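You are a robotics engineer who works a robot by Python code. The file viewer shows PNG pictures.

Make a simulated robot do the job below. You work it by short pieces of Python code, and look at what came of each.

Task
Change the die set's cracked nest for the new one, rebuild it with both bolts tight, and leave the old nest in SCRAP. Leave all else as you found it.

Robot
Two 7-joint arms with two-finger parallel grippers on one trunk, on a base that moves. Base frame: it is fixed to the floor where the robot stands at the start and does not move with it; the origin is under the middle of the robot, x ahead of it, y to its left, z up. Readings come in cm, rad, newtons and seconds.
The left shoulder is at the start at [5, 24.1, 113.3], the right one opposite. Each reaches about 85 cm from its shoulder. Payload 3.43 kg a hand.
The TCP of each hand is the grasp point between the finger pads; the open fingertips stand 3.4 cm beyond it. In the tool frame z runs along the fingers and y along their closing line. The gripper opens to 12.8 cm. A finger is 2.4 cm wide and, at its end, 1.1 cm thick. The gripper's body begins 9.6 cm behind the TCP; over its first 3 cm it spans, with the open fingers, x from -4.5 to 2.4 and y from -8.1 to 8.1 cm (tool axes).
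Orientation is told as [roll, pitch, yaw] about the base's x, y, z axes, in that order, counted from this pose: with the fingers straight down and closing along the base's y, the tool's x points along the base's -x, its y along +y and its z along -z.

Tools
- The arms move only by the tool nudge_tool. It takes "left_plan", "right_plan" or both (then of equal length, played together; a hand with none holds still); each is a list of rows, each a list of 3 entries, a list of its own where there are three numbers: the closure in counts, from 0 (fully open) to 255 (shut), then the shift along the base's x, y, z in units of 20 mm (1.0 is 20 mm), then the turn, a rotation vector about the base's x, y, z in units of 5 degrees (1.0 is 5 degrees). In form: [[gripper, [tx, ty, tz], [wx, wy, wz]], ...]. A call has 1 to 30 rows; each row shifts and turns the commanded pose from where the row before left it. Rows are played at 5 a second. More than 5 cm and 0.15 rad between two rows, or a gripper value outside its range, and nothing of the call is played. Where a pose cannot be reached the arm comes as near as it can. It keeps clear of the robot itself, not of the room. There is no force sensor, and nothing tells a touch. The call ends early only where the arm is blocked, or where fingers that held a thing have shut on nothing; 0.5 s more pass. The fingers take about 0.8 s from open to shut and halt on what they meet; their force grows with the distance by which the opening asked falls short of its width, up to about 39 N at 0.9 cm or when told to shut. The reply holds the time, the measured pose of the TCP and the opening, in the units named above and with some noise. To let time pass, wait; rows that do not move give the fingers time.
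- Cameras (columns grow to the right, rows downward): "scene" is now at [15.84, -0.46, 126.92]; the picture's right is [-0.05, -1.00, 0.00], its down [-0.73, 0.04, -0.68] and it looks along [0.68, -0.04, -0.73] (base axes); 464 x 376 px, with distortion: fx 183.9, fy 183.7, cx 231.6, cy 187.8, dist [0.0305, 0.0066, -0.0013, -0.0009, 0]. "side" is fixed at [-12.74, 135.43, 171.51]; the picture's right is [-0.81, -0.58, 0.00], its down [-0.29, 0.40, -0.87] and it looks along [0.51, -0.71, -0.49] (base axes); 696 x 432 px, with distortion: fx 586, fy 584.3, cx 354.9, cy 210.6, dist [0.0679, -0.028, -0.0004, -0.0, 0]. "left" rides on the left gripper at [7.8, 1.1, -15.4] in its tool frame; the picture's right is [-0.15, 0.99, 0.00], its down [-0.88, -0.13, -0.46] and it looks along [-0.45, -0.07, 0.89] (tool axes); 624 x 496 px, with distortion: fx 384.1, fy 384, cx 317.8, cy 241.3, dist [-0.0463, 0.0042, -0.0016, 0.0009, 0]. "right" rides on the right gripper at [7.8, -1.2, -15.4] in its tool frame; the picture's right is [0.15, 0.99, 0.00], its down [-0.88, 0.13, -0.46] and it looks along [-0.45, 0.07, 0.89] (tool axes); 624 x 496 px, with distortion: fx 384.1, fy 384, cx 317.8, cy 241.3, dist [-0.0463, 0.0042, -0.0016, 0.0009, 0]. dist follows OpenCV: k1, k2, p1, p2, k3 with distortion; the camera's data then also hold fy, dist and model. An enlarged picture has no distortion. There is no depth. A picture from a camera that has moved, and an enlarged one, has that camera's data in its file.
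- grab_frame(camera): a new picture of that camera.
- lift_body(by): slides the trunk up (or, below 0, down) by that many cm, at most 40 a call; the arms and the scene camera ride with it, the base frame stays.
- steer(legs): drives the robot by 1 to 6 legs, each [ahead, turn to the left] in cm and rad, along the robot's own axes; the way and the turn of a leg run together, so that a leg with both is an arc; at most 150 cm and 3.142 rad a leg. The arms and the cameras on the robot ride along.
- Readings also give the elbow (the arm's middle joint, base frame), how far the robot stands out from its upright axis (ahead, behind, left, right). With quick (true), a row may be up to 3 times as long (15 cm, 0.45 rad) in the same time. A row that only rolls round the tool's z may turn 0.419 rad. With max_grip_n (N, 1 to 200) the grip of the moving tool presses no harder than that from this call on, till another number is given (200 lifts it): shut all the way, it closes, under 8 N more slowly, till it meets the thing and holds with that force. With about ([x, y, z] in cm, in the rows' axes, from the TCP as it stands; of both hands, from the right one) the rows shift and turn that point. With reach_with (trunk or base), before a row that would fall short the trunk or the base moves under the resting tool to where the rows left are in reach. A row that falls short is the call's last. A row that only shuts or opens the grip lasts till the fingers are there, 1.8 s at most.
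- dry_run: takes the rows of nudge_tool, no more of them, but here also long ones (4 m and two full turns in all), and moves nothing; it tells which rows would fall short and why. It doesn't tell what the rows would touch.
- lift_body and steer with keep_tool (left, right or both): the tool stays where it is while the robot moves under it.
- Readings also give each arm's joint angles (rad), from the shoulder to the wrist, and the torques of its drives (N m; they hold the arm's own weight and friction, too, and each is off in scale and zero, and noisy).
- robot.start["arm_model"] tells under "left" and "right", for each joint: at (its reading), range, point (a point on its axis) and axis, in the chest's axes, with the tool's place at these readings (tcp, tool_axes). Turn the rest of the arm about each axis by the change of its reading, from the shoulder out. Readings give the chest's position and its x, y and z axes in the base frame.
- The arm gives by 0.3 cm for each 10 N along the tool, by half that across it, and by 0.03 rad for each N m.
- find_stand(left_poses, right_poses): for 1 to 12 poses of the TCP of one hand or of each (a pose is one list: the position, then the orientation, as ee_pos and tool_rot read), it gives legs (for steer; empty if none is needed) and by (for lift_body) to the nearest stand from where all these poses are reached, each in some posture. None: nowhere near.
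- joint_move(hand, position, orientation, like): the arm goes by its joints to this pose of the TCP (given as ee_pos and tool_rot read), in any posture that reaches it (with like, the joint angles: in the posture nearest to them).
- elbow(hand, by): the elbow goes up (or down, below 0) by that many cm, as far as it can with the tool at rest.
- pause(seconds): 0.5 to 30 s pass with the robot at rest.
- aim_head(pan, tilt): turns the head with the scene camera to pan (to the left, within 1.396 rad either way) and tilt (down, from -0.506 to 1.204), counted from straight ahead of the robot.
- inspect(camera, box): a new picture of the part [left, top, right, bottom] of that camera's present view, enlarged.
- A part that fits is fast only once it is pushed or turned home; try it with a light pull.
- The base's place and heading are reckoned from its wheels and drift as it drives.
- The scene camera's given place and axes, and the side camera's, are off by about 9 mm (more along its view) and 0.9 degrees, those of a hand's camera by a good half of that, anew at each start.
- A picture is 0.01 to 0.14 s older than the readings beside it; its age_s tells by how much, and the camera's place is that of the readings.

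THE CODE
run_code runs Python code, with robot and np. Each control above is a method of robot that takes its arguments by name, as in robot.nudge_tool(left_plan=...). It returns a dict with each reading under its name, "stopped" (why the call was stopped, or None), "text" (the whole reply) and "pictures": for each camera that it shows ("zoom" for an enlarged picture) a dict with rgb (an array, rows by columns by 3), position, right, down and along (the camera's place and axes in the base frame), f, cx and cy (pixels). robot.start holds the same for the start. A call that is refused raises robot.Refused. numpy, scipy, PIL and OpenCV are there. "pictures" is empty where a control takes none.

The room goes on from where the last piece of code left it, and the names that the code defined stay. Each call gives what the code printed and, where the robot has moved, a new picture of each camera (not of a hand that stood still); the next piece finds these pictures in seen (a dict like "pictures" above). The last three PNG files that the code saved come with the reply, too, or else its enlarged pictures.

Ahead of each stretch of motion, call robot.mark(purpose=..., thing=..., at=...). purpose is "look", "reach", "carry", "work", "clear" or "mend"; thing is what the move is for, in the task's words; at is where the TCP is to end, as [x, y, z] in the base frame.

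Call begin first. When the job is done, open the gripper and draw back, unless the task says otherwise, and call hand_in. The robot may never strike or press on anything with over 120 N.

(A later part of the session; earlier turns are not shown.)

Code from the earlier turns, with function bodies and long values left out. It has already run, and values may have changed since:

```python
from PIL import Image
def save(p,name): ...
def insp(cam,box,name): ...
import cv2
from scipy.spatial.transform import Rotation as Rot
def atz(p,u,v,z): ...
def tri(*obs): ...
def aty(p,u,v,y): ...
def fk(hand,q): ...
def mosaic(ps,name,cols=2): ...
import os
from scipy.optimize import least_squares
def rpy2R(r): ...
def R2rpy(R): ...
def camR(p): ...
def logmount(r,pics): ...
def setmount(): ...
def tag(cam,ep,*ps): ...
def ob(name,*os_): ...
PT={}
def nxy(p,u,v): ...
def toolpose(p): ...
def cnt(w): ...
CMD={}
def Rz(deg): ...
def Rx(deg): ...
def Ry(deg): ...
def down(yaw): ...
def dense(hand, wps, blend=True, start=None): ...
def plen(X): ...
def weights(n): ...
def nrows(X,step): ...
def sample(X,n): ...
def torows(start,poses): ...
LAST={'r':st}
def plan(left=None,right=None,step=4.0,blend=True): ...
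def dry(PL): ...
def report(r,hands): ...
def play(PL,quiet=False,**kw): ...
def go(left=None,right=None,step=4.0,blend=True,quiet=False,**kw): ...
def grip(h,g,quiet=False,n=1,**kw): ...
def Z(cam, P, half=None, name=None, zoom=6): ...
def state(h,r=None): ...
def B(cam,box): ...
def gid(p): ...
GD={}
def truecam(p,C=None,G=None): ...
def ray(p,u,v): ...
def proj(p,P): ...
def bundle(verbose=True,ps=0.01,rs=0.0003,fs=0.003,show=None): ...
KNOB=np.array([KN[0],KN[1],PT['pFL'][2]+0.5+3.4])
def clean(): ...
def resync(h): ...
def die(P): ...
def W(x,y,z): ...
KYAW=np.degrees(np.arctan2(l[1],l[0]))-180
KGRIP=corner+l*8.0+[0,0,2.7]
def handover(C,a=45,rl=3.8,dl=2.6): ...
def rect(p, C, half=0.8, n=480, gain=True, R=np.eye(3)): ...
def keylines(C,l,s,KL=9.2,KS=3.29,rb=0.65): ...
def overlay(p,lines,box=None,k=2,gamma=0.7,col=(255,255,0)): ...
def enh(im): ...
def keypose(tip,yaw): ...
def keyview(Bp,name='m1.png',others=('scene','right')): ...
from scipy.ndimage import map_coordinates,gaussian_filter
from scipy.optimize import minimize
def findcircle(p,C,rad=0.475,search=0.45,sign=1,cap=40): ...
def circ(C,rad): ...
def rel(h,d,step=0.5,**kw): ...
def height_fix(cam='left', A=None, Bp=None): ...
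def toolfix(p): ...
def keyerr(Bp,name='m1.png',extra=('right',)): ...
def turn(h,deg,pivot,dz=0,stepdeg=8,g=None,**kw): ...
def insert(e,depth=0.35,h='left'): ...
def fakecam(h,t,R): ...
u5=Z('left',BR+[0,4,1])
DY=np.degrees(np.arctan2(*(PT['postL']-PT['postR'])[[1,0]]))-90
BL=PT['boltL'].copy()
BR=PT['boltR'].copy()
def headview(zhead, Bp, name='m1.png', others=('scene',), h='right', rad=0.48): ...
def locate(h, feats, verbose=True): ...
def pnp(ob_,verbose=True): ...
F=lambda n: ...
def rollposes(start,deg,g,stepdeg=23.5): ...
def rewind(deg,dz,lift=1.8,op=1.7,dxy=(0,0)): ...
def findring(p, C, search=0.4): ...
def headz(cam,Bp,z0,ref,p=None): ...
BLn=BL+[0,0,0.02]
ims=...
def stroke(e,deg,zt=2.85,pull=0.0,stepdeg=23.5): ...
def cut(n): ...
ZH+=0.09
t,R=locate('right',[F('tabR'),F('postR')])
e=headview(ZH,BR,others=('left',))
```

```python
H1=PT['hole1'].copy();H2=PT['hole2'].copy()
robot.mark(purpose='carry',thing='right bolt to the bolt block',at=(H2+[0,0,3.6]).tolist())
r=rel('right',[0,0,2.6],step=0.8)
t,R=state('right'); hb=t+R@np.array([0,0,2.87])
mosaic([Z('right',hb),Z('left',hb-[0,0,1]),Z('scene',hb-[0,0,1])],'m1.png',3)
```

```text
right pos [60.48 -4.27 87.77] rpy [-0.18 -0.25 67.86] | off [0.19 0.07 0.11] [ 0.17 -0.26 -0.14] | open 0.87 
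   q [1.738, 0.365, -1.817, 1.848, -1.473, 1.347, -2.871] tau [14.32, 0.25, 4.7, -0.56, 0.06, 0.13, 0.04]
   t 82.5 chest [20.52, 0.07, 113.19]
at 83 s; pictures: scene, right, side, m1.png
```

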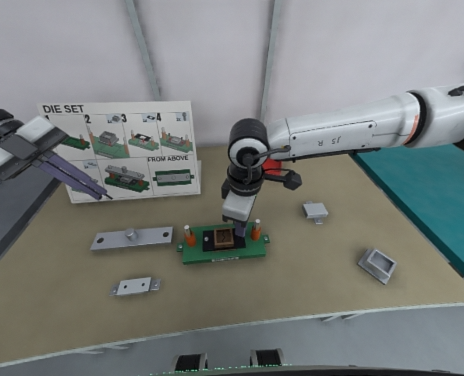

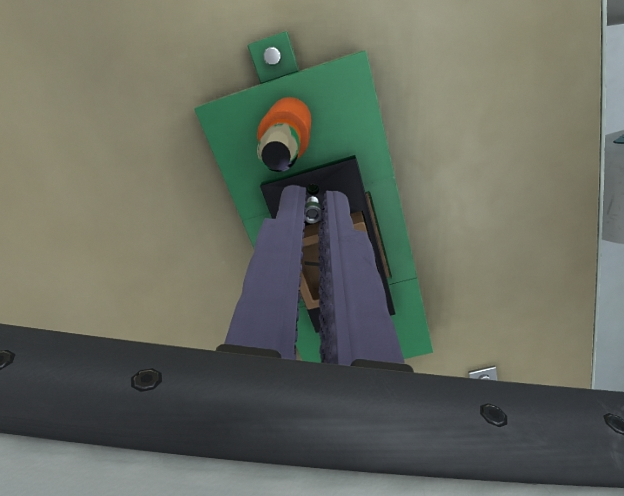

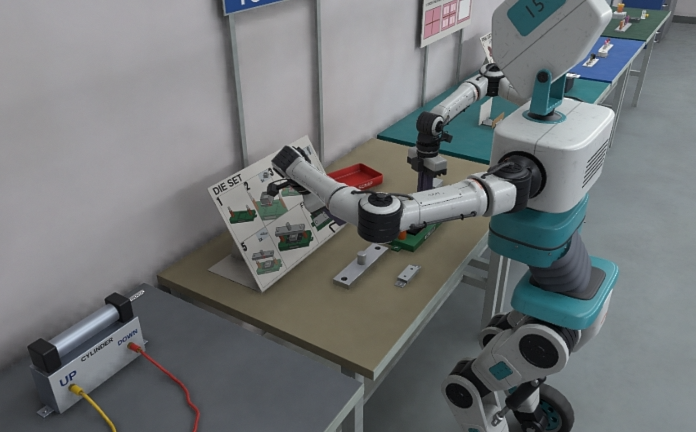

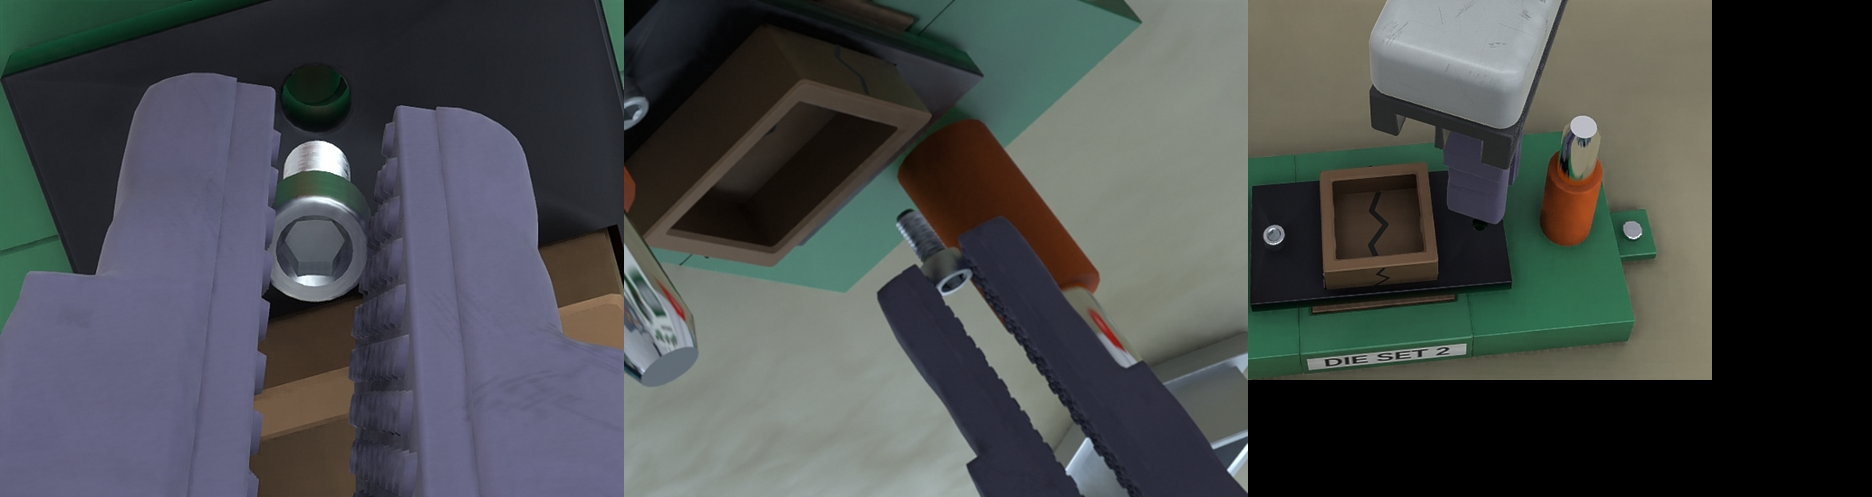

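```python
PL=plan(right=[([55,-1,88.5],down(30)),([51,13,87],down(-50)),([H1[0],H1[1],86],down(-86)),([H1[0],H1[1],84.4],down(-86.7))],step=4.2,blend=1.5)
r=dry(PL)
if 'every row' in r['text']:
    r=play(PL)
    t,R=state('right'); hb=t+R@np.array([0,0,2.87])
    y1=Z('right',hb-[0,0,1]);y2=Z('left',hb-[0,0,1.5]);y3=Z('scene',hb-[0,0,1.5]);y4=Z('side',hb-[0,0,1.5])
    mosaic([y1,y2,y3,y4],'m1.png',2)
```

```text
21 rows; right hand would fall short: row 19, 20, 21 (row 19: the arm would meet the robot's body; short by 1.2 cm and 0.105 rad; no clear posture reaches the last pose from here; it does with the tool turned by [0.175, 0.192, 0.0] rad about the base axes; with reach_with the robot looks for a place from which the rows are in reach)
at 83 s; pictures: scene, side
```

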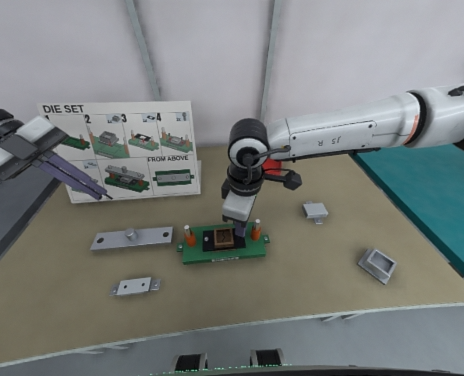

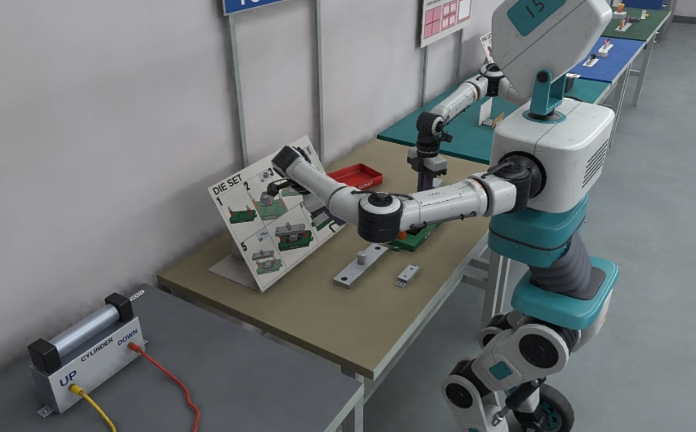

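```python
def P6(t,R): return [float(a) for a in list(t)+list(R2rpy(R))]
rp=[P6([H1[0],H1[1],82.8],down(-87)),P6([H2[0],H2[1],82.8],down(-87)),P6([H2[0],H2[1],87],down(-87)),P6([BL[0],BL[1],84.6],down(-87)),P6([BR[0],BR[1],84.6],down(-87)),P6([52.5,-38.8,83],down(-51)),P6(KGRIP,down(KYAW)),P6([92,-15,83],Ry(-15)@down(0))]
lp=[P6(*keypose(BR,DY+180)),P6(*keypose(BR,DY+60)),P6(*keypose(BL,DY+180)),P6(KNOB,down(DY)),P6([62.4,25.6,83.4],down(DY))]
print(robot.find_stand(left_poses=lp,right_poses=rp)['text'])
print(robot.find_stand(left_poses=lp,right_poses=rp[:-1])['text'])
print(robot.find_stand(right_poses=rp[:3])['text'])
# where the far hole would lie for the present chest if the base were turned by th
B0=np.array([20.52,0.07,0])
for th in (10,14,17,20,24):
    Hq=Rz(-th)@(H2-B0)+B0
    print(th,Hq.round(1),end=' ')
    dry(plan(right=[([55,-1,88.5],down(30)),([Hq[0],Hq[1],87],down(-87-th)),([Hq[0],Hq[1],82.6],None)],step=4.2))
```

```text
legs: None
by: None
legs: None
by: None
legs: [[0.0, -1.571], [-7.5, 0.0], [0.0, 1.571]]
by: 0.0
10 [53.5 18.3 79.2] 23 rows; right hand would fall short: row 21, 22, 23 (row 21: the arm would meet the robot's body; short by 0.4 cm and 0.035 rad; no clear posture reaches the last pose from here; it does with the tool turned by [0.209, 0.157, 0.0] rad about the base axes; with reach_with the robot looks for a place from which the rows are in reach)
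14 [54.6 15.9 79.2] 24 rows; every row is in reach
17 [55.4 14.1 79.2] 24 rows; every row is in reach
20 [56.1 12.3 79.2] 25 rows; every row is in reach
24 [56.9  9.8 79.2] 25 rows; every row is in reach
at 83 s; pictures: scene, side
```

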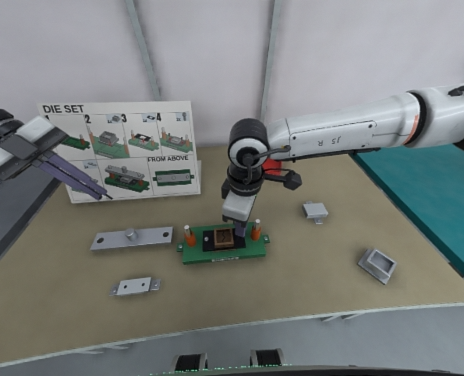

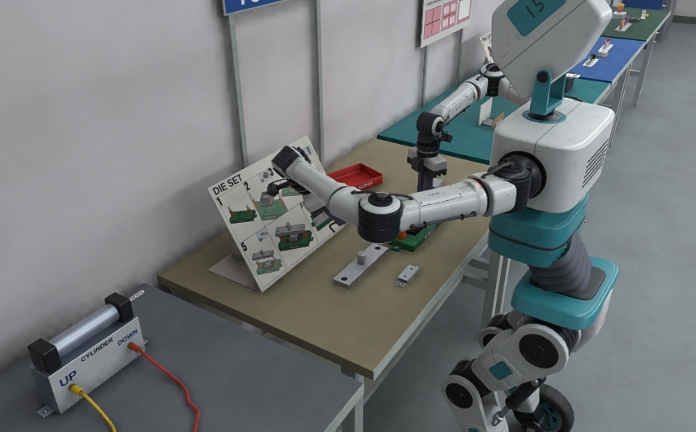

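```python
robot.mark(purpose='carry',thing='right bolt to the bolt block',at=(H1+[0,0,3.7]).tolist())
r=go(right=[([56,-2,88.3],down(45)),([52.5,3,87],down(10))],step=4.2,blend=1.5,quiet=True)
r=robot.steer(legs=[[0,0.28]],keep_tool='left'); LAST['r']=r
print(r['text'])
```

```text
t: 88.0
left_ee_pos: [66.93, 31.26, 95.8]
left_tool_rot: [0.383, -0.522, -2.486]
left_opening: 0.37
left_joint angles: [1.557, 0.581, -1.482, 1.0, -0.988, 1.681, 0.948]
left_joint torques: [15.91, 0.26, 5.9, 0.69, 0.77, -0.01, 0.03]
left_elbow: [40.47, 46.65, 112.95]
right_ee_pos: [50.5, 11.8, 87.09]
right_tool_rot: [-0.003, 0.001, 0.458]
right_opening: 0.87
right_joint angles: [1.758, 0.117, -1.82, 1.913, -1.464, 1.3, -1.559]
right_joint torques: [12.76, 0.59, 4.46, -0.59, 0.11, 0.12, 0.01]
right_elbow: [61.96, -14.71, 118.72]
trunk travel left (down, up): [-30.4, 9.7]
robot x, y, heading: [20.52, 0.05, 0.281]
stands out: [67.5, 28.0, 45.6, 31.9]
chest position: [20.52, 0.07, 113.21]
chest axes: [[0.9606, 0.2779, 0.0], [-0.2779, 0.9606, -0.0001], [0.0, 0.0001, 1.0]]
head pan, tilt: [-0.052, 0.819]
at 88 s; pictures: scene, right, side
```

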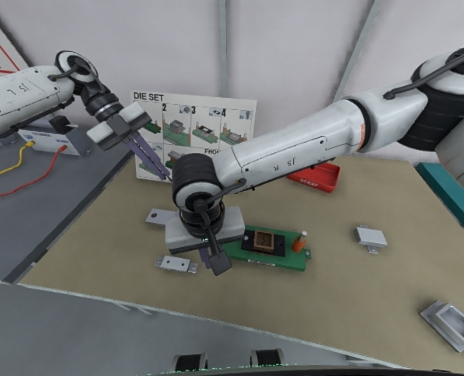

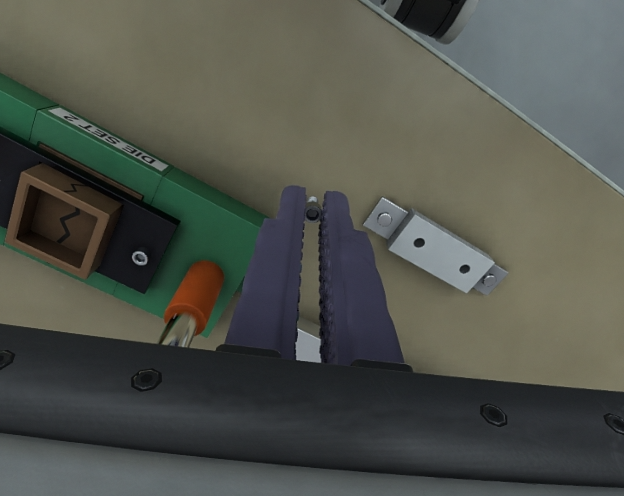

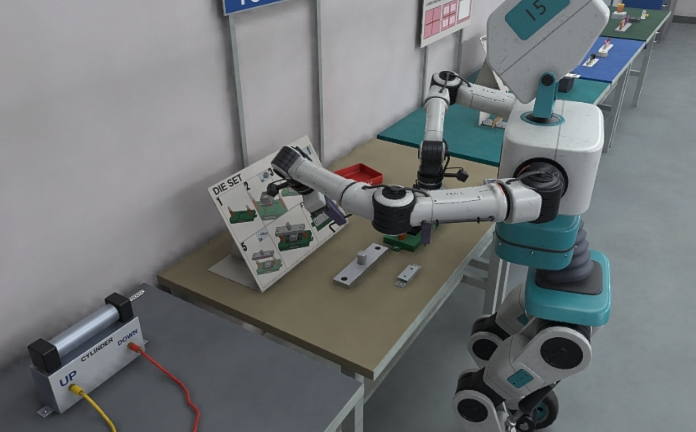

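```python
for cam,ns in (('right',['boltL','hole1','hole2']),('left',['hole1','hole2','boltL','postL']),('scene',['hole1','hole2','boltL','tabR','postR'])):
    for n in ns:
        P_,rad,sg=F(n); p=Z(cam,P_); GD.pop(gid(p),None)
        c,q=max((findcircle(p,P_,rad,0.6,s_) for s_ in ((1,-1) if sg==0 else (sg,))),key=lambda a:a[1]); print(cam,n,(c-P_).round(3),round(q,2))
t,R=state('right');print(t,np.degrees(R2rpy(R)))
print(Rz(np.degrees(0.28))@(CMD['right'][0]-B0)+B0)
hb=t+R@np.array([0,0,2.87])
y1=Z('right',hb-[0,0,1]);y2=Z('left',hb-[0,0,1]);y3=Z('right',(H1+H2)/2);y4=Z('side',hb-[0,0,1.5])
mosaic([y1,y2,y3,y4],'m1.png',2)
```

```text
right boltL [0.146 0.255 0.   ] 0.91
right hole1 [0.014 0.228 0.   ] 0.68
right hole2 [-0.009  0.226  0.   ] 0.66
left hole1 [-0.189  0.2    0.   ] 0.56
left hole2 [-0.21   0.204  0.   ] 0.61
left boltL [-0.115  0.245  0.   ] 0.69
left postL [0.383 1.241 0.   ] 0.17
scene hole1 [-0.059  0.147  0.   ] 0.53
scene hole2 [-0.08   0.152  0.   ] 0.51
scene boltL [0.024 0.187 0.   ] 0.58
scene tabR [0.095 0.191 0.   ] 0.4
scene postR [0.089 0.19  0.   ] 0.38
[50.674  11.8458 87.1071] [-0.2288  0.0622 26.2143]
[50.4448 11.7237 87.    ]
at 88 s; pictures: m1.png
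```

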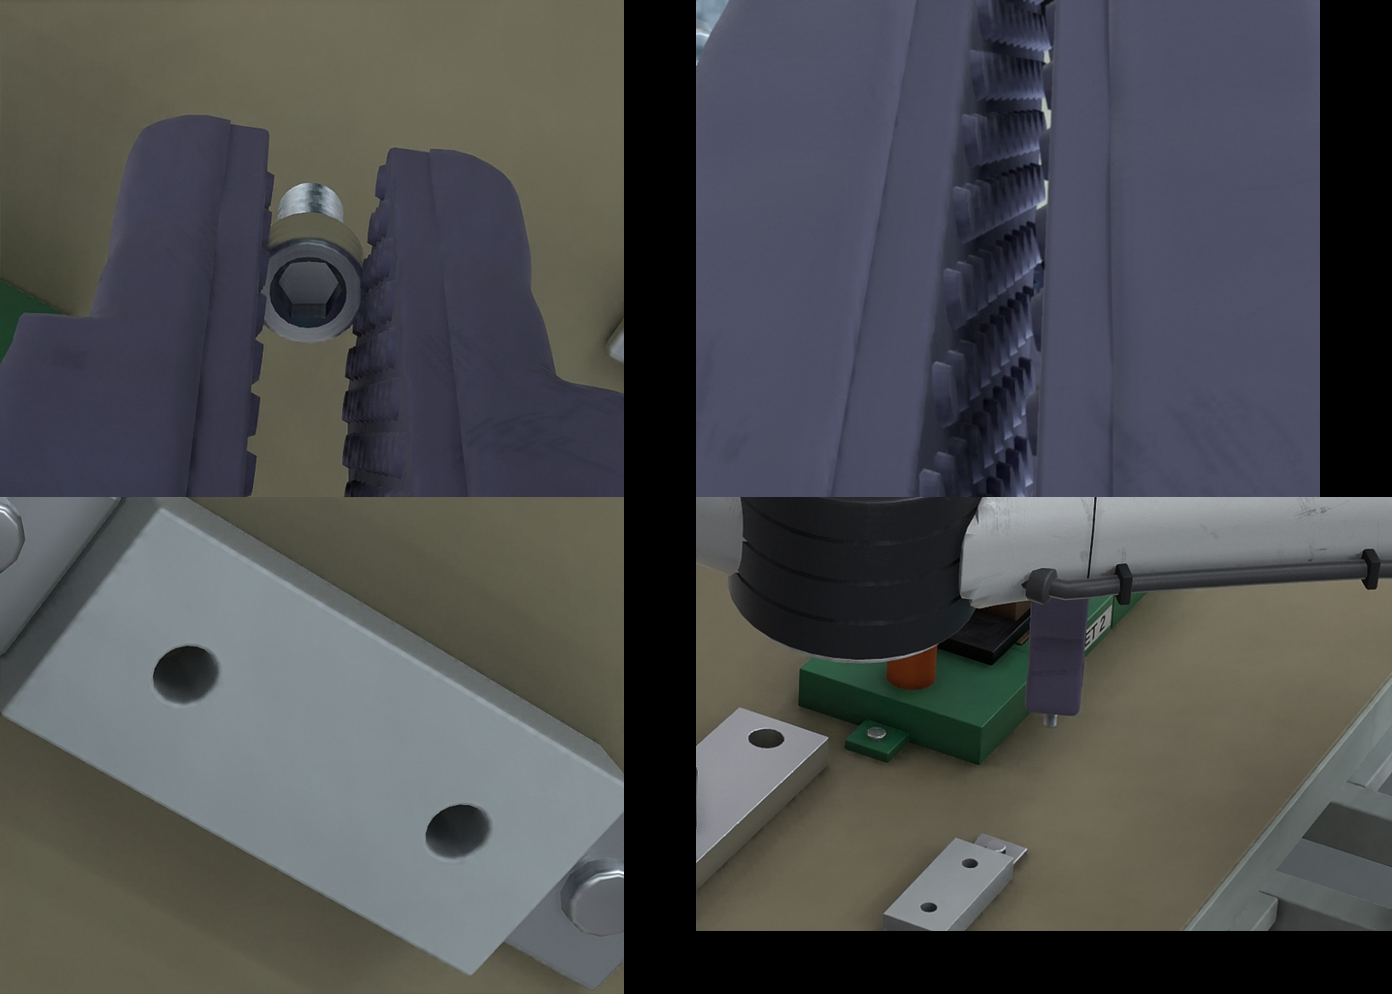

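```python
WT={'R':Rz(np.degrees(-0.005))};WT['t']=B0-WT['R']@(B0+[0.04,0,0])
def tag(cam,ep,*ps):
    for p in ps:
        if 'cam' not in p and cam!='side':
            p['position']=WT['R']@np.array(p['position'])+WT['t']
            for k in ('right','down','along'): p[k]=WT['R']@np.array(p[k])
        p['cam']=cam;p['ep']=ep
def torows(start,poses):
    p,R,g=start;rows=[];A=WT['R'].T
    for p1,R1,g1 in poses:
        rows.append([int(round(g1)),[float(a) for a in A@(p1-p)/2.0],[float(a) for a in A@np.degrees(Rot.from_matrix(R1@R.T).as_rotvec())/5]]);p,R=p1,R1
    return rows
def resync(h):
    r=LAST['r']; t,R=state(h)
    CMD[h][0]=(2*t+WT['R']@np.array(r[h+'_ee_pos'])+WT['t'])/3; CMD[h][1]=Rot.from_matrix([R,R,WT['R']@rpy2R(r[h+'_tool_rot'])]).mean().as_matrix()
resync('left');resync('right'); print(CMD['right'][0],np.degrees(R2rpy(CMD['right'][1])))
def boltlines(t,R,hc,tilt=0,tiltx=0):
    ax=R@Ry(tilt)@Rx(tiltx); c=t+R@np.array(hc); a=np.linspace(0,2*np.pi,49); U=np.outer(np.cos(a),ax[:,0])+np.outer(np.sin(a),ax[:,1])
    return [c+U*0.33,c+ax[:,2]*0.6+U*0.5,c+ax[:,2]*1.76+U*0.29], c+ax[:,2]*1.8
def intool(p,u,v,zt):
    t,R=toolfix(p);o,d=ray(p,u,v);ot=R.T@(o-t);dt=R.T@d; return ot+dt*(zt-ot[2])/dt[2]
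HCt=intool(y1,308.5,292,2.87);print(HCt)
PL=plan(right=[([H1[0],H1[1]-1,86.2],down(-25)),([H1[0],H1[1],84.4],down(-30))],step=4.2,blend=1.5)
r=dry(PL)
if 'every row' in r['text']:
    r=play(PL)
    t,R=locate('right',[F('hole2'),F('boltL')]); hb=t+R@HCt
    y2=Z('right',hb-[0,0,1]);y3=Z('left',hb-[0,0,1.5]);y4=Z('scene',hb-[0,0,1.5]);y5=Z('side',hb-[0,0,1.5])
    mosaic([overlay(y1,boltlines(*toolfix(y1),HCt)[0],[200,150,420,360],2.3),overlay(y2,[circ(H1,0.36)],[200,130,420,340],2.3),y3,y4,y5],'m1.png',3)
    print('tip',boltlines(t,R,HCt)[1],'hole',H1)
```

```text
[50.6344 11.6801 87.1014] [-0.2098  0.0606 25.9369]
[-0.0102 -0.0024  2.87  ]
9 rows; every row is in reach
right pos [49.97 19.7  84.15] rpy [  0.39  -0.18 -30.05] | off [-0.07 -0.05 -0.25] [ 0.24 -0.35 -0.05] | open 0.87 
   q [1.7, -0.14, -1.855, 1.599, -1.452, 1.265, -0.639] tau [13.42, 1.14, 4.98, -0.29, -0.04, -0.13, 0.04]
   t 90.2 chest [20.51, 0.06, 113.21]
fix [ 0.078 -0.045  0.02  -0.    -0.    -0.   ] q [np.float64(0.62)] res [-0.   0.1]
tip [50.0887 19.6583 79.506 ] hole [50.0335 19.7477 79.2055]
at 90 s; pictures: scene, right, side
```

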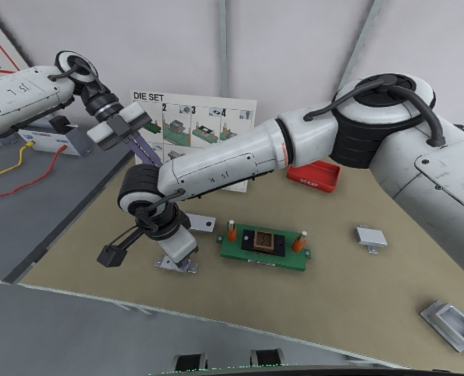

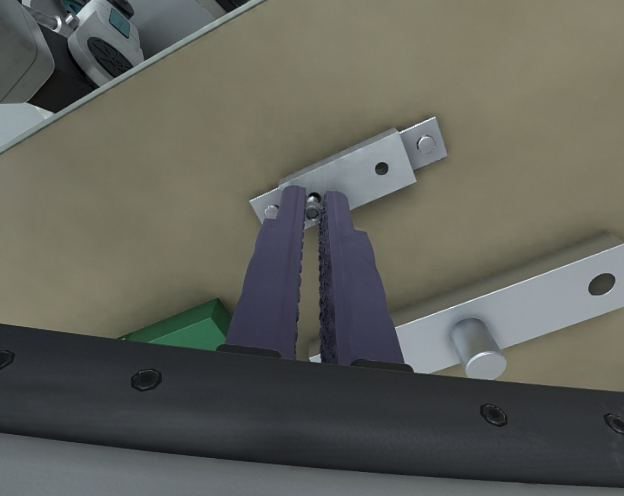

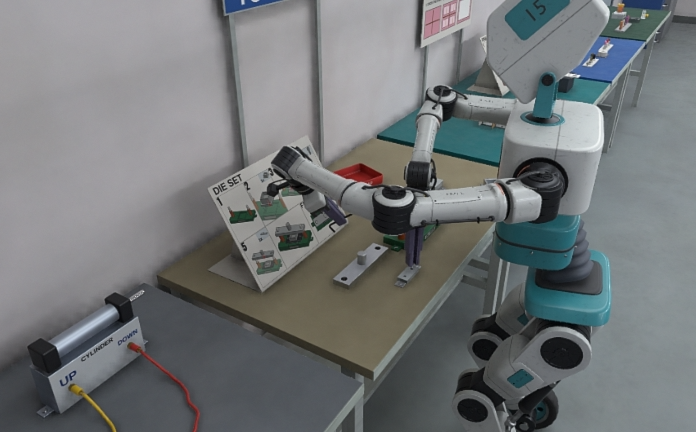

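```python
def crop(p,P_,w,size=440,lines=(),gamma=0.75):
    u,v=proj(p,P_).astype(int); H_,W_=p['rgb'].shape[:2]; u=int(np.clip(u,w,W_-w));v=int(np.clip(v,w,H_-w))
    return overlay(p,lines,[u-w,v-w,u+w,v+w],size/2/w,gamma)
tip=boltlines(t,R,HCt)[1]
mosaic([overlay(y1,boltlines(*toolfix(y1),HCt)[0],[200,150,420,370],2),crop(y2,tip,100,lines=[circ(H1,0.36)]),crop(y3,tip,80),crop(y4,tip,45),crop(y5,tip,45)],'m2.png',3)
```

```text
at 90 s; pictures: m2.png
```

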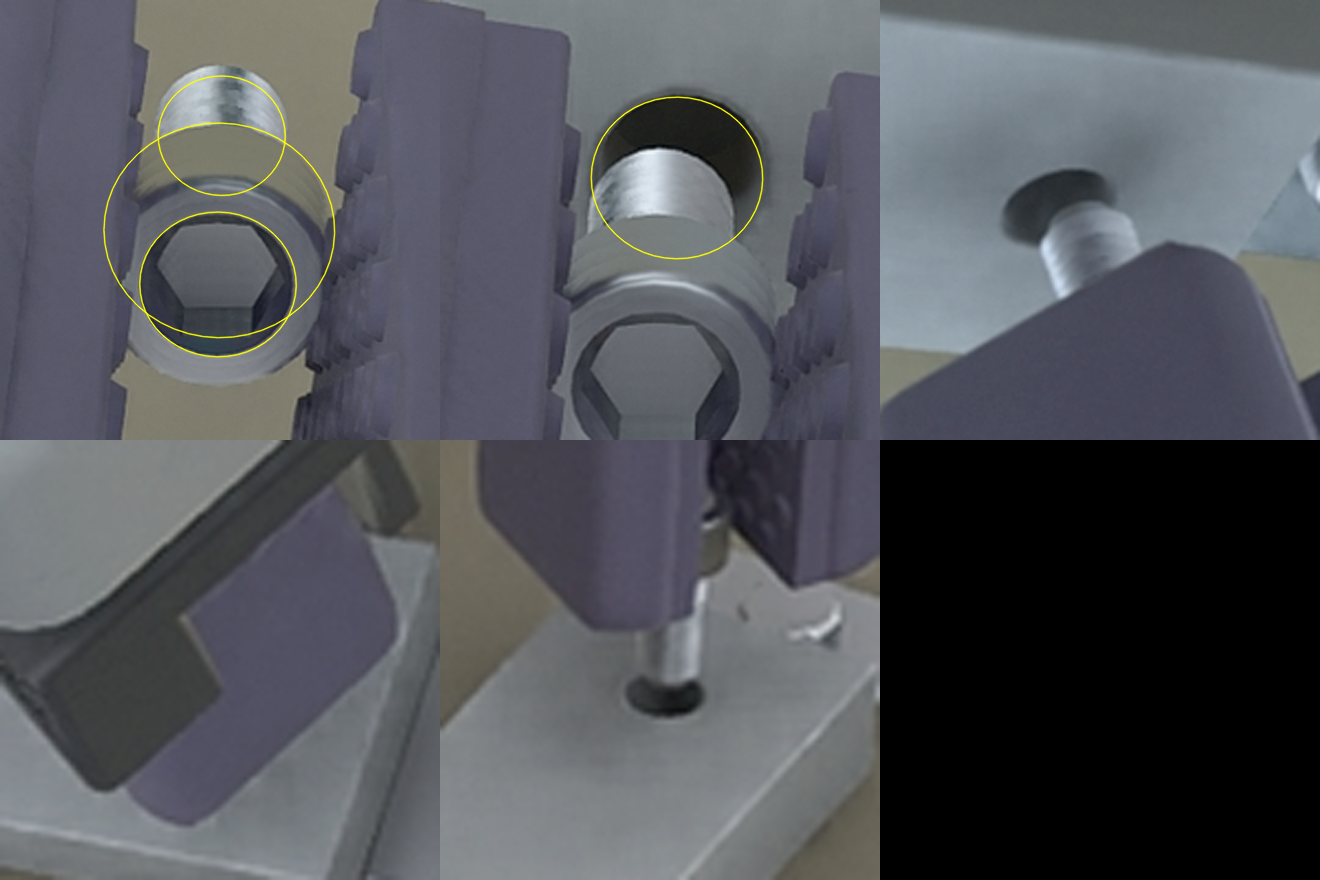

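```python
def offset3(P_,views):
    def res(d): return np.concatenate([(proj(p,P_+d)-proj(p,P_)-np.array(duv)/k) for p,duv,k in views])
    s=least_squares(res,np.zeros(3)); print('offset',s.x.round(3),'res',s.fun.round(1)); return s.x
d=offset3(H1,[(y2,(661-677,211-177),2.2),(y3,(25,22),2.75),(y5,(3,-26),4.89)])
p0=CMD['right'][0].copy();Rk=CMD['right'][1]
r=play({'right':[(p0+[-d[0],-d[1],-0.05],Rk,255),(p0-d+[0,0,-0.1],Rk,255),(p0-d+[0,0,-0.4],Rk,255),(p0-d+[0,0,-0.65],Rk,255)]})
def views(P_,cams,name='m1.png',ws=dict(right=110,left=90,scene=50,side=50),lines=()):
    ps={c:Z(c,P_) for c in cams}; mosaic([crop(ps[c],P_,ws[c],lines=lines) for c in cams],name,3); return ps
vv=views(H1+[0,0,0.6],['right','left','side'],'m3.png')
```

```text
offset [ 0.042 -0.09   0.212] res [-0.1  0.2 -0.3  0.1 -0.2  0.2]
right pos [49.97 19.82 83.57] rpy [  0.12   0.18 -30.08] | off [-0.02 -0.02  0.03] [ 0.2   0.09 -0.08] | open 0.87 
   q [1.682, -0.145, -1.866, 1.583, -1.457, 1.257, -0.648] tau [12.61, 0.2, 4.74, -0.62, -0.06, -0.12, 0.06]
   t 91.3 chest [20.52, 0.07, 113.21]
at 91 s; pictures: scene, right, side, m3.png
```

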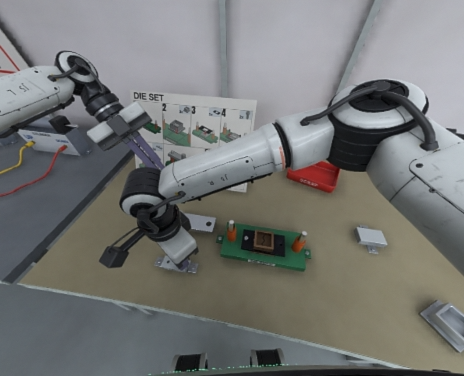

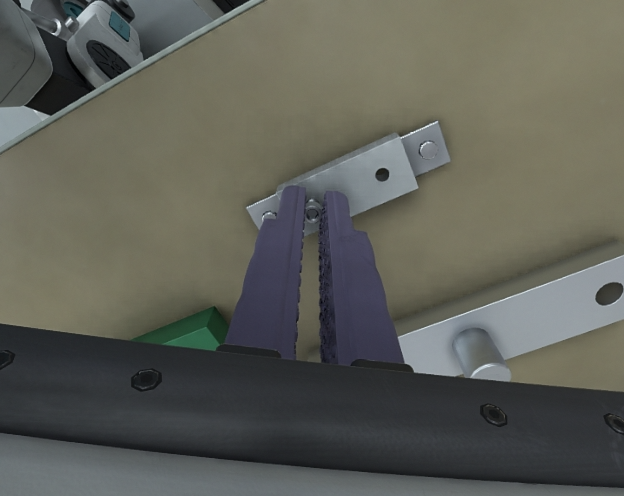

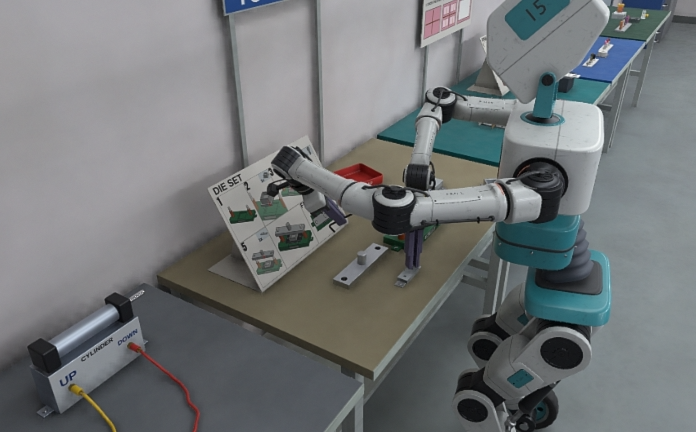

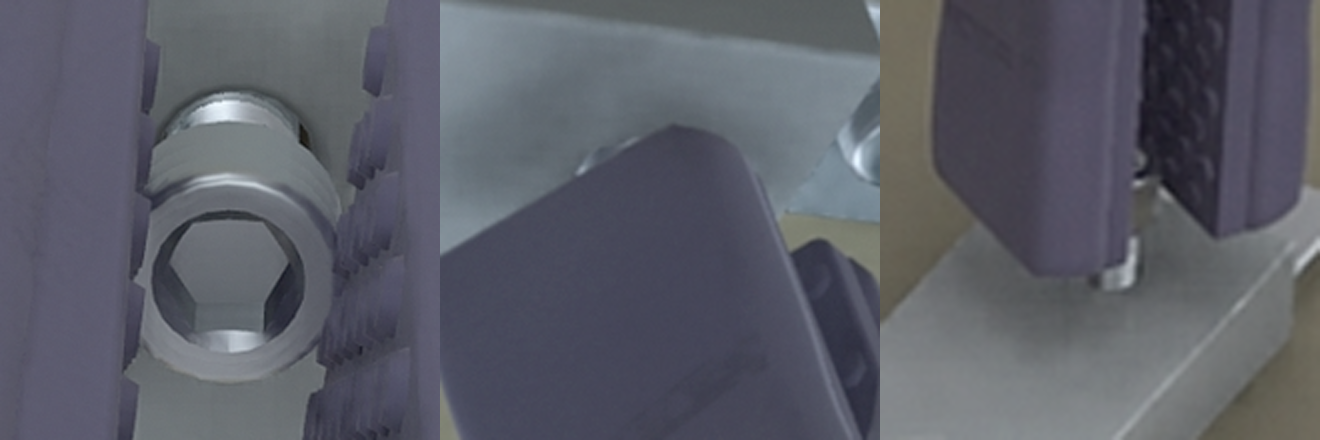

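```python
r=rel('right',[0,0,-0.3],quiet=True)
robot.mark(purpose='clear',thing='right bolt in the bolt block',at=[H1[0],H1[1],87])
r=grip('right',cnt(2.0),quiet=True)
robot.mark(purpose='reach',thing='left bolt',at=[BL[0],BL[1],84.65])
p0=CMD['right'][0].copy()
PL=plan(right=[(p0+[0,0,3],None),([52,11,90],down(-120)),([57,4.0,90],down(-225)),([BL[0],BL[1],88.5],down(-245)),([BL[0],BL[1],86.6],down(-245),cnt(1.8))],step=4.4,blend=1.2)
r=dry(PL)
if 'every row' in r['text']:
    r=play(PL)
    e=headview(81.65,BL,'m1.png',others=('left',))
    vv=views(H1+[0,0,0.6],['left','side','scene'],'m2.png')
```

```text
28 rows; every row is in reach
right pos [59.76  5.15 86.6 ] rpy [  0.28  -0.15 114.83] | off [-0.16  0.13 -0.  ] [ 0.01  0.31 -0.17] | open 1.94 
   q [2.07, 0.243, -2.234, 1.894, -1.192, 0.958, 2.775] tau [13.98, 1.59, 3.81, -1.29, 0.05, 0.08, 0.03]
   t 98.7 chest [20.57, 0.08, 113.25]
head [59.887  5.182 81.65 ] q 0.94 in tool [ 0.041 -0.154  4.945] | at tool z 3.0: [ 0.758 -0.225  3.   ]
at 99 s; pictures: scene, right, side, m1.png, m2.png
```

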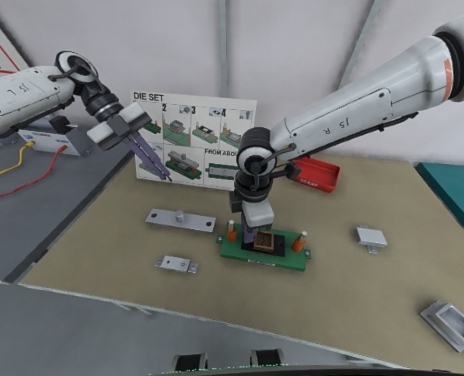

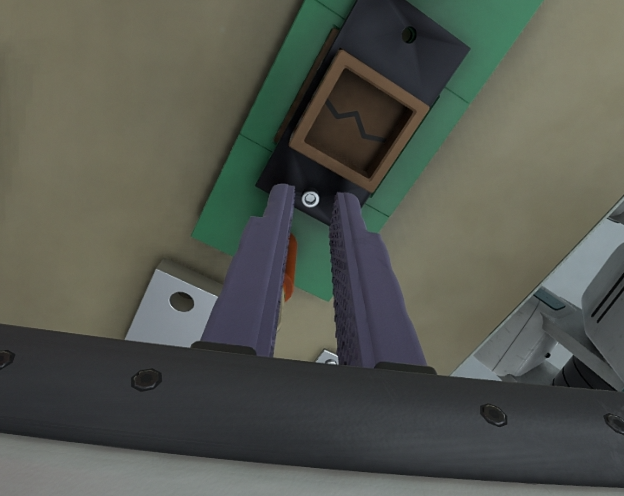

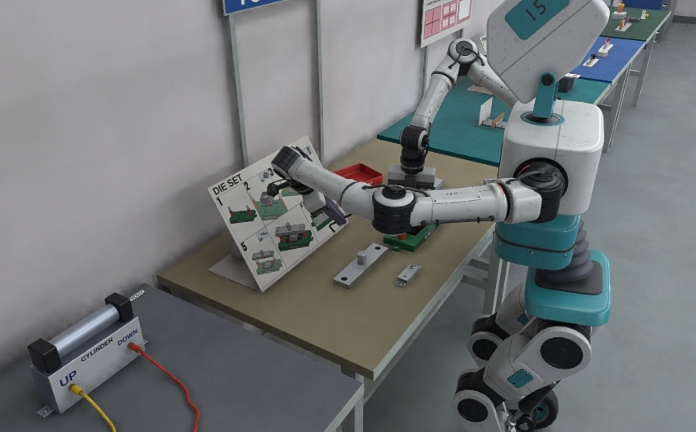

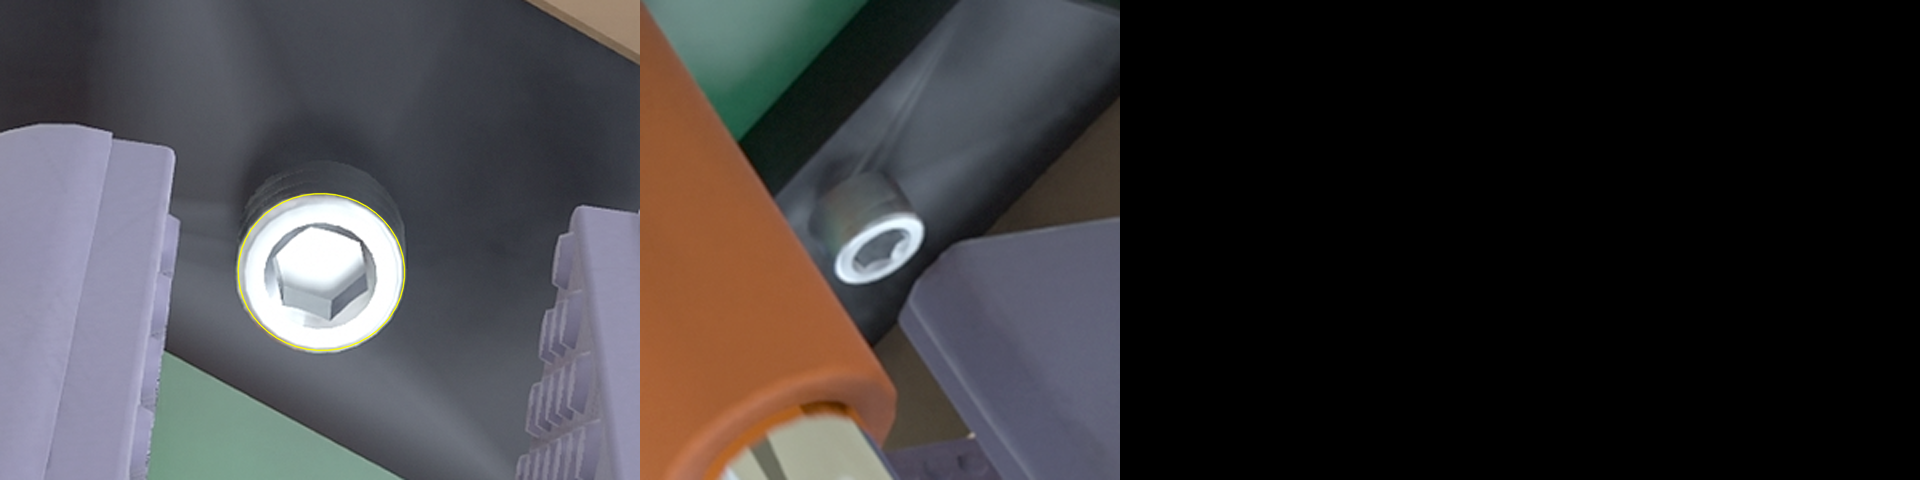

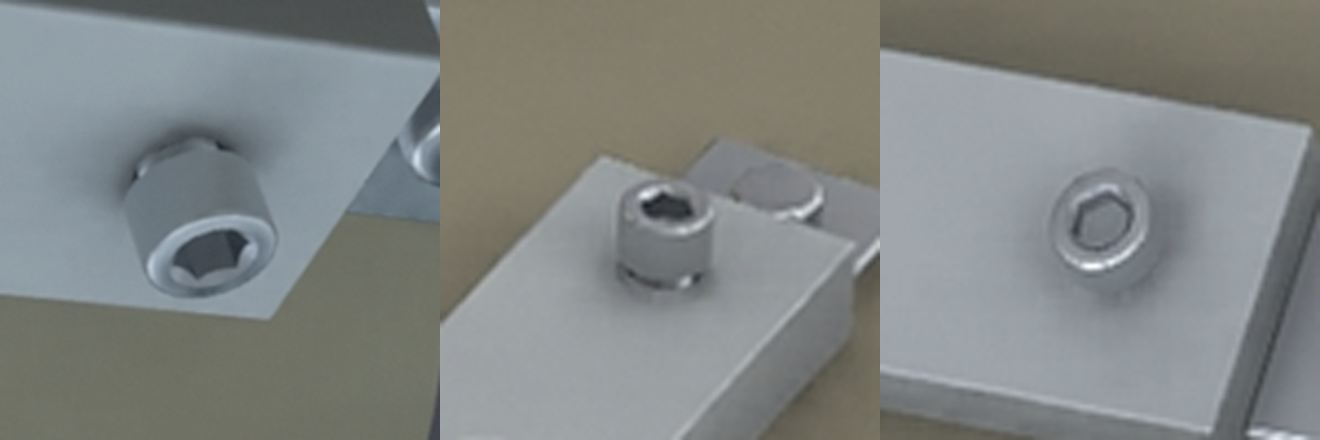

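```python
def rawz(Bp,z0,cam='left'):
    p=Z(cam,[Bp[0],Bp[1],z0]); GD.pop(gid(p),None); c,q=findring(p,[Bp[0],Bp[1],z0],0.5)
    p2=Z(cam,PT['postL']); cr,qr=findcircle(p2,PT['postL'],0.55,0.5,0+1)
    o,_=truecam(p); d=c-o; s=((np.array(Bp[:2])-o[:2])@d[:2])/(d[:2]@d[:2]); return round((o+s*d)[2],3),round(q,2)
z00=rawz(BL,81.65);print(z00)
r=go(right=[(CMD['right'][0]+[e[0],e[1],e[2]+3.0],down(-252),cnt(1.6))],step=1.3)
ZH=81.65
e=headview(ZH,BL,'t.png',others=('left',)); ims=cut(2)
robot.mark(purpose='work',thing='unscrew the left bolt',at=[BL[0],BL[1],85])
r=stroke(e,332,zt=2.98); ZH+=0.09
headview(ZH,BL,'t.png',others=('left',)); ims+=cut(2)
r=rewind(-332,0.0)
e=headview(ZH,BL,'t.png',others=('left',)); ims+=cut(2)
mosaic(ims,'m1.png',4)
```

```text
(np.float64(81.643), np.float64(0.67))
right pos [59.79  5.04 84.57] rpy [ -0.21  -0.06 107.78] | off [-0.26 -0.02 -0.08] [ 0.13 -0.18 -0.22] | open 1.67 
   q [2.049, 0.215, -2.279, 1.89, -1.225, 0.902, 2.92] tau [13.58, 0.68, 3.33, -1.27, -0.04, -0.05, 0.08]
   t 99.8 chest [20.57, 0.09, 113.25]
head [59.807  5.097 81.65 ] q 0.79 in tool [-0.047 -0.026  2.925] | at tool z 3.0: [-0.078 -0.022  3.   ]
stroke: open 0.87 q7 -2.808 tau [14.23, 0.82, 4.68, -1.08, -0.9, -0.05, 0.03] chest [20.56, 0.08, 113.27] elbow [62.86, -23.13, 118.19]
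head [59.931  5.067 81.74 ] q 0.42 in tool [-0.032 -0.034  2.876] | at tool z 3.0: [-0.083 -0.028  3.   ]
head [59.85  5.04 81.74] q 0.76 in tool [-0.071  0.097  2.96 ] | at tool z 3.0: [-0.088  0.099  3.   ]
at 109 s; pictures: scene, right, side, m1.png
```

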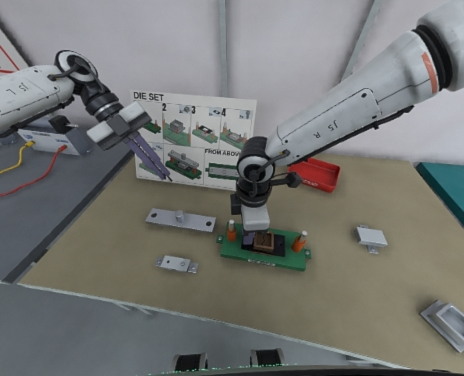

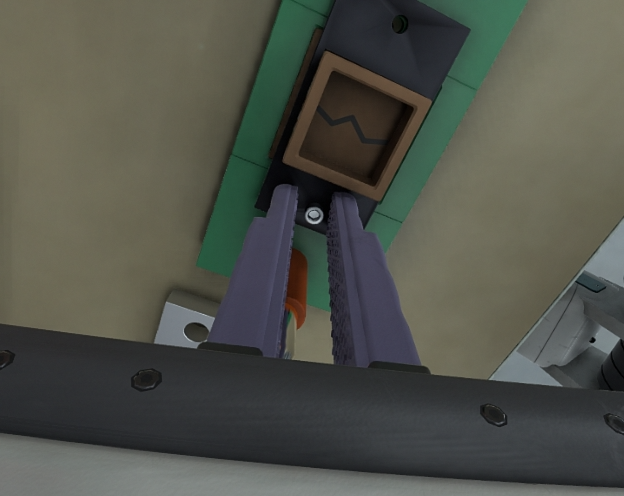

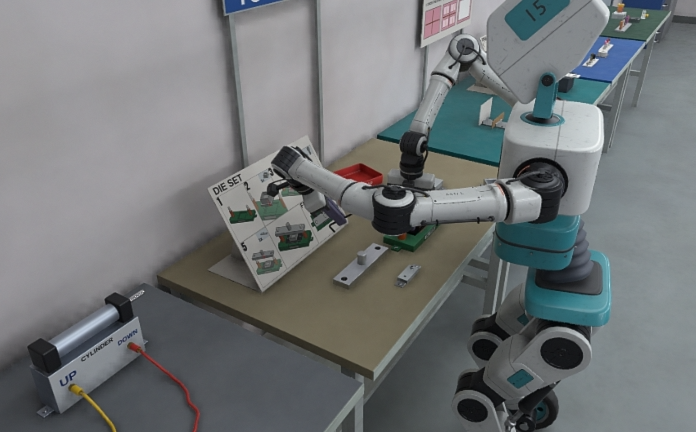

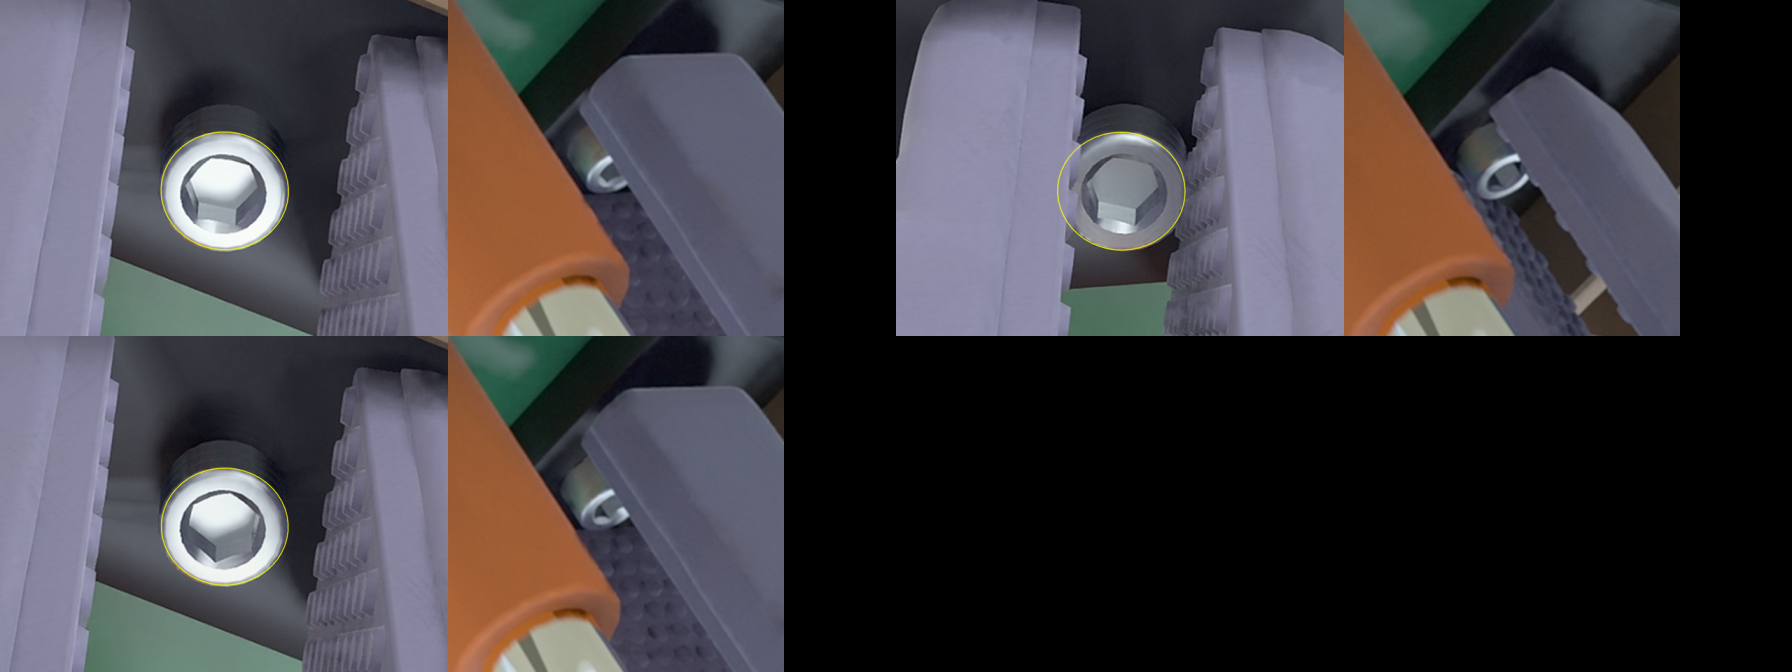

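```python
print(rawz(BL,ZH)); ims=[]
for k in range(3):
    r=stroke(e,336,zt=2.85,pull=0.25 if k==2 else 0); ZH+=0.092
    print('expected',round(ZH,3),'seen',rawz(BL,ZH))
    headview(ZH,BL,'t.png',others=('left',)); ims+=cut(2)
    if k==2: break
    r=rewind(-336,0.09)
    e=headview(ZH,BL,'t.png',others=()); os.remove('t.png')
    assert np.hypot(*e[:2])<0.35
mosaic(ims,'m1.png',4)
```

```text
(np.float64(81.718), np.float64(0.18))
stroke: open 0.83 q7 -2.873 tau [11.36, 0.3, 3.4, -0.17, -0.11, -0.02, 0.0] chest [20.47, 0.09, 113.18] elbow [62.45, -22.9, 118.7]
expected 81.832 seen (np.float64(81.823), np.float64(0.33))
head [59.92   5.106 81.832] q 0.39 in tool [-0.025 -0.02   2.933] | at tool z 3.0: [-0.052 -0.017  3.   ]
head [59.915  5.166 81.832] q 0.82 in tool [-0.063  0.021  2.938] | at tool z 3.0: [-0.089  0.024  3.   ]
stroke: open 0.86 q7 -2.871 tau [12.24, -1.23, 4.34, 0.18, 0.64, -0.52, 0.06] chest [20.58, 0.21, 113.34] elbow [62.81, -22.78, 118.82]
expected 81.924 seen (np.float64(81.927), np.float64(0.31))
head [59.852  5.193 81.924] q 0.43 in tool [ 0.053 -0.016  2.823] | at tool z 3.0: [-0.02  -0.008  3.   ]
head [59.863  5.104 81.924] q 0.81 in tool [ 0.114 -0.047  2.732] | at tool z 3.0: [ 0.004 -0.034  3.   ]
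stroke: open 0.85 q7 -2.876 tau [16.05, 1.27, 5.84, -1.07, -0.29, 0.06, 0.01] chest [20.6, 0.22, 113.29] elbow [62.78, -23.13, 118.61]
expected 82.016 seen (np.float64(82.019), np.float64(0.32))
head [59.938  5.213 82.016] q 0.42 in tool [-0.022 -0.032  2.854] | at tool z 3.0: [-0.083 -0.025  3.   ]
at 132 s; pictures: scene, right, side, m1.png
```

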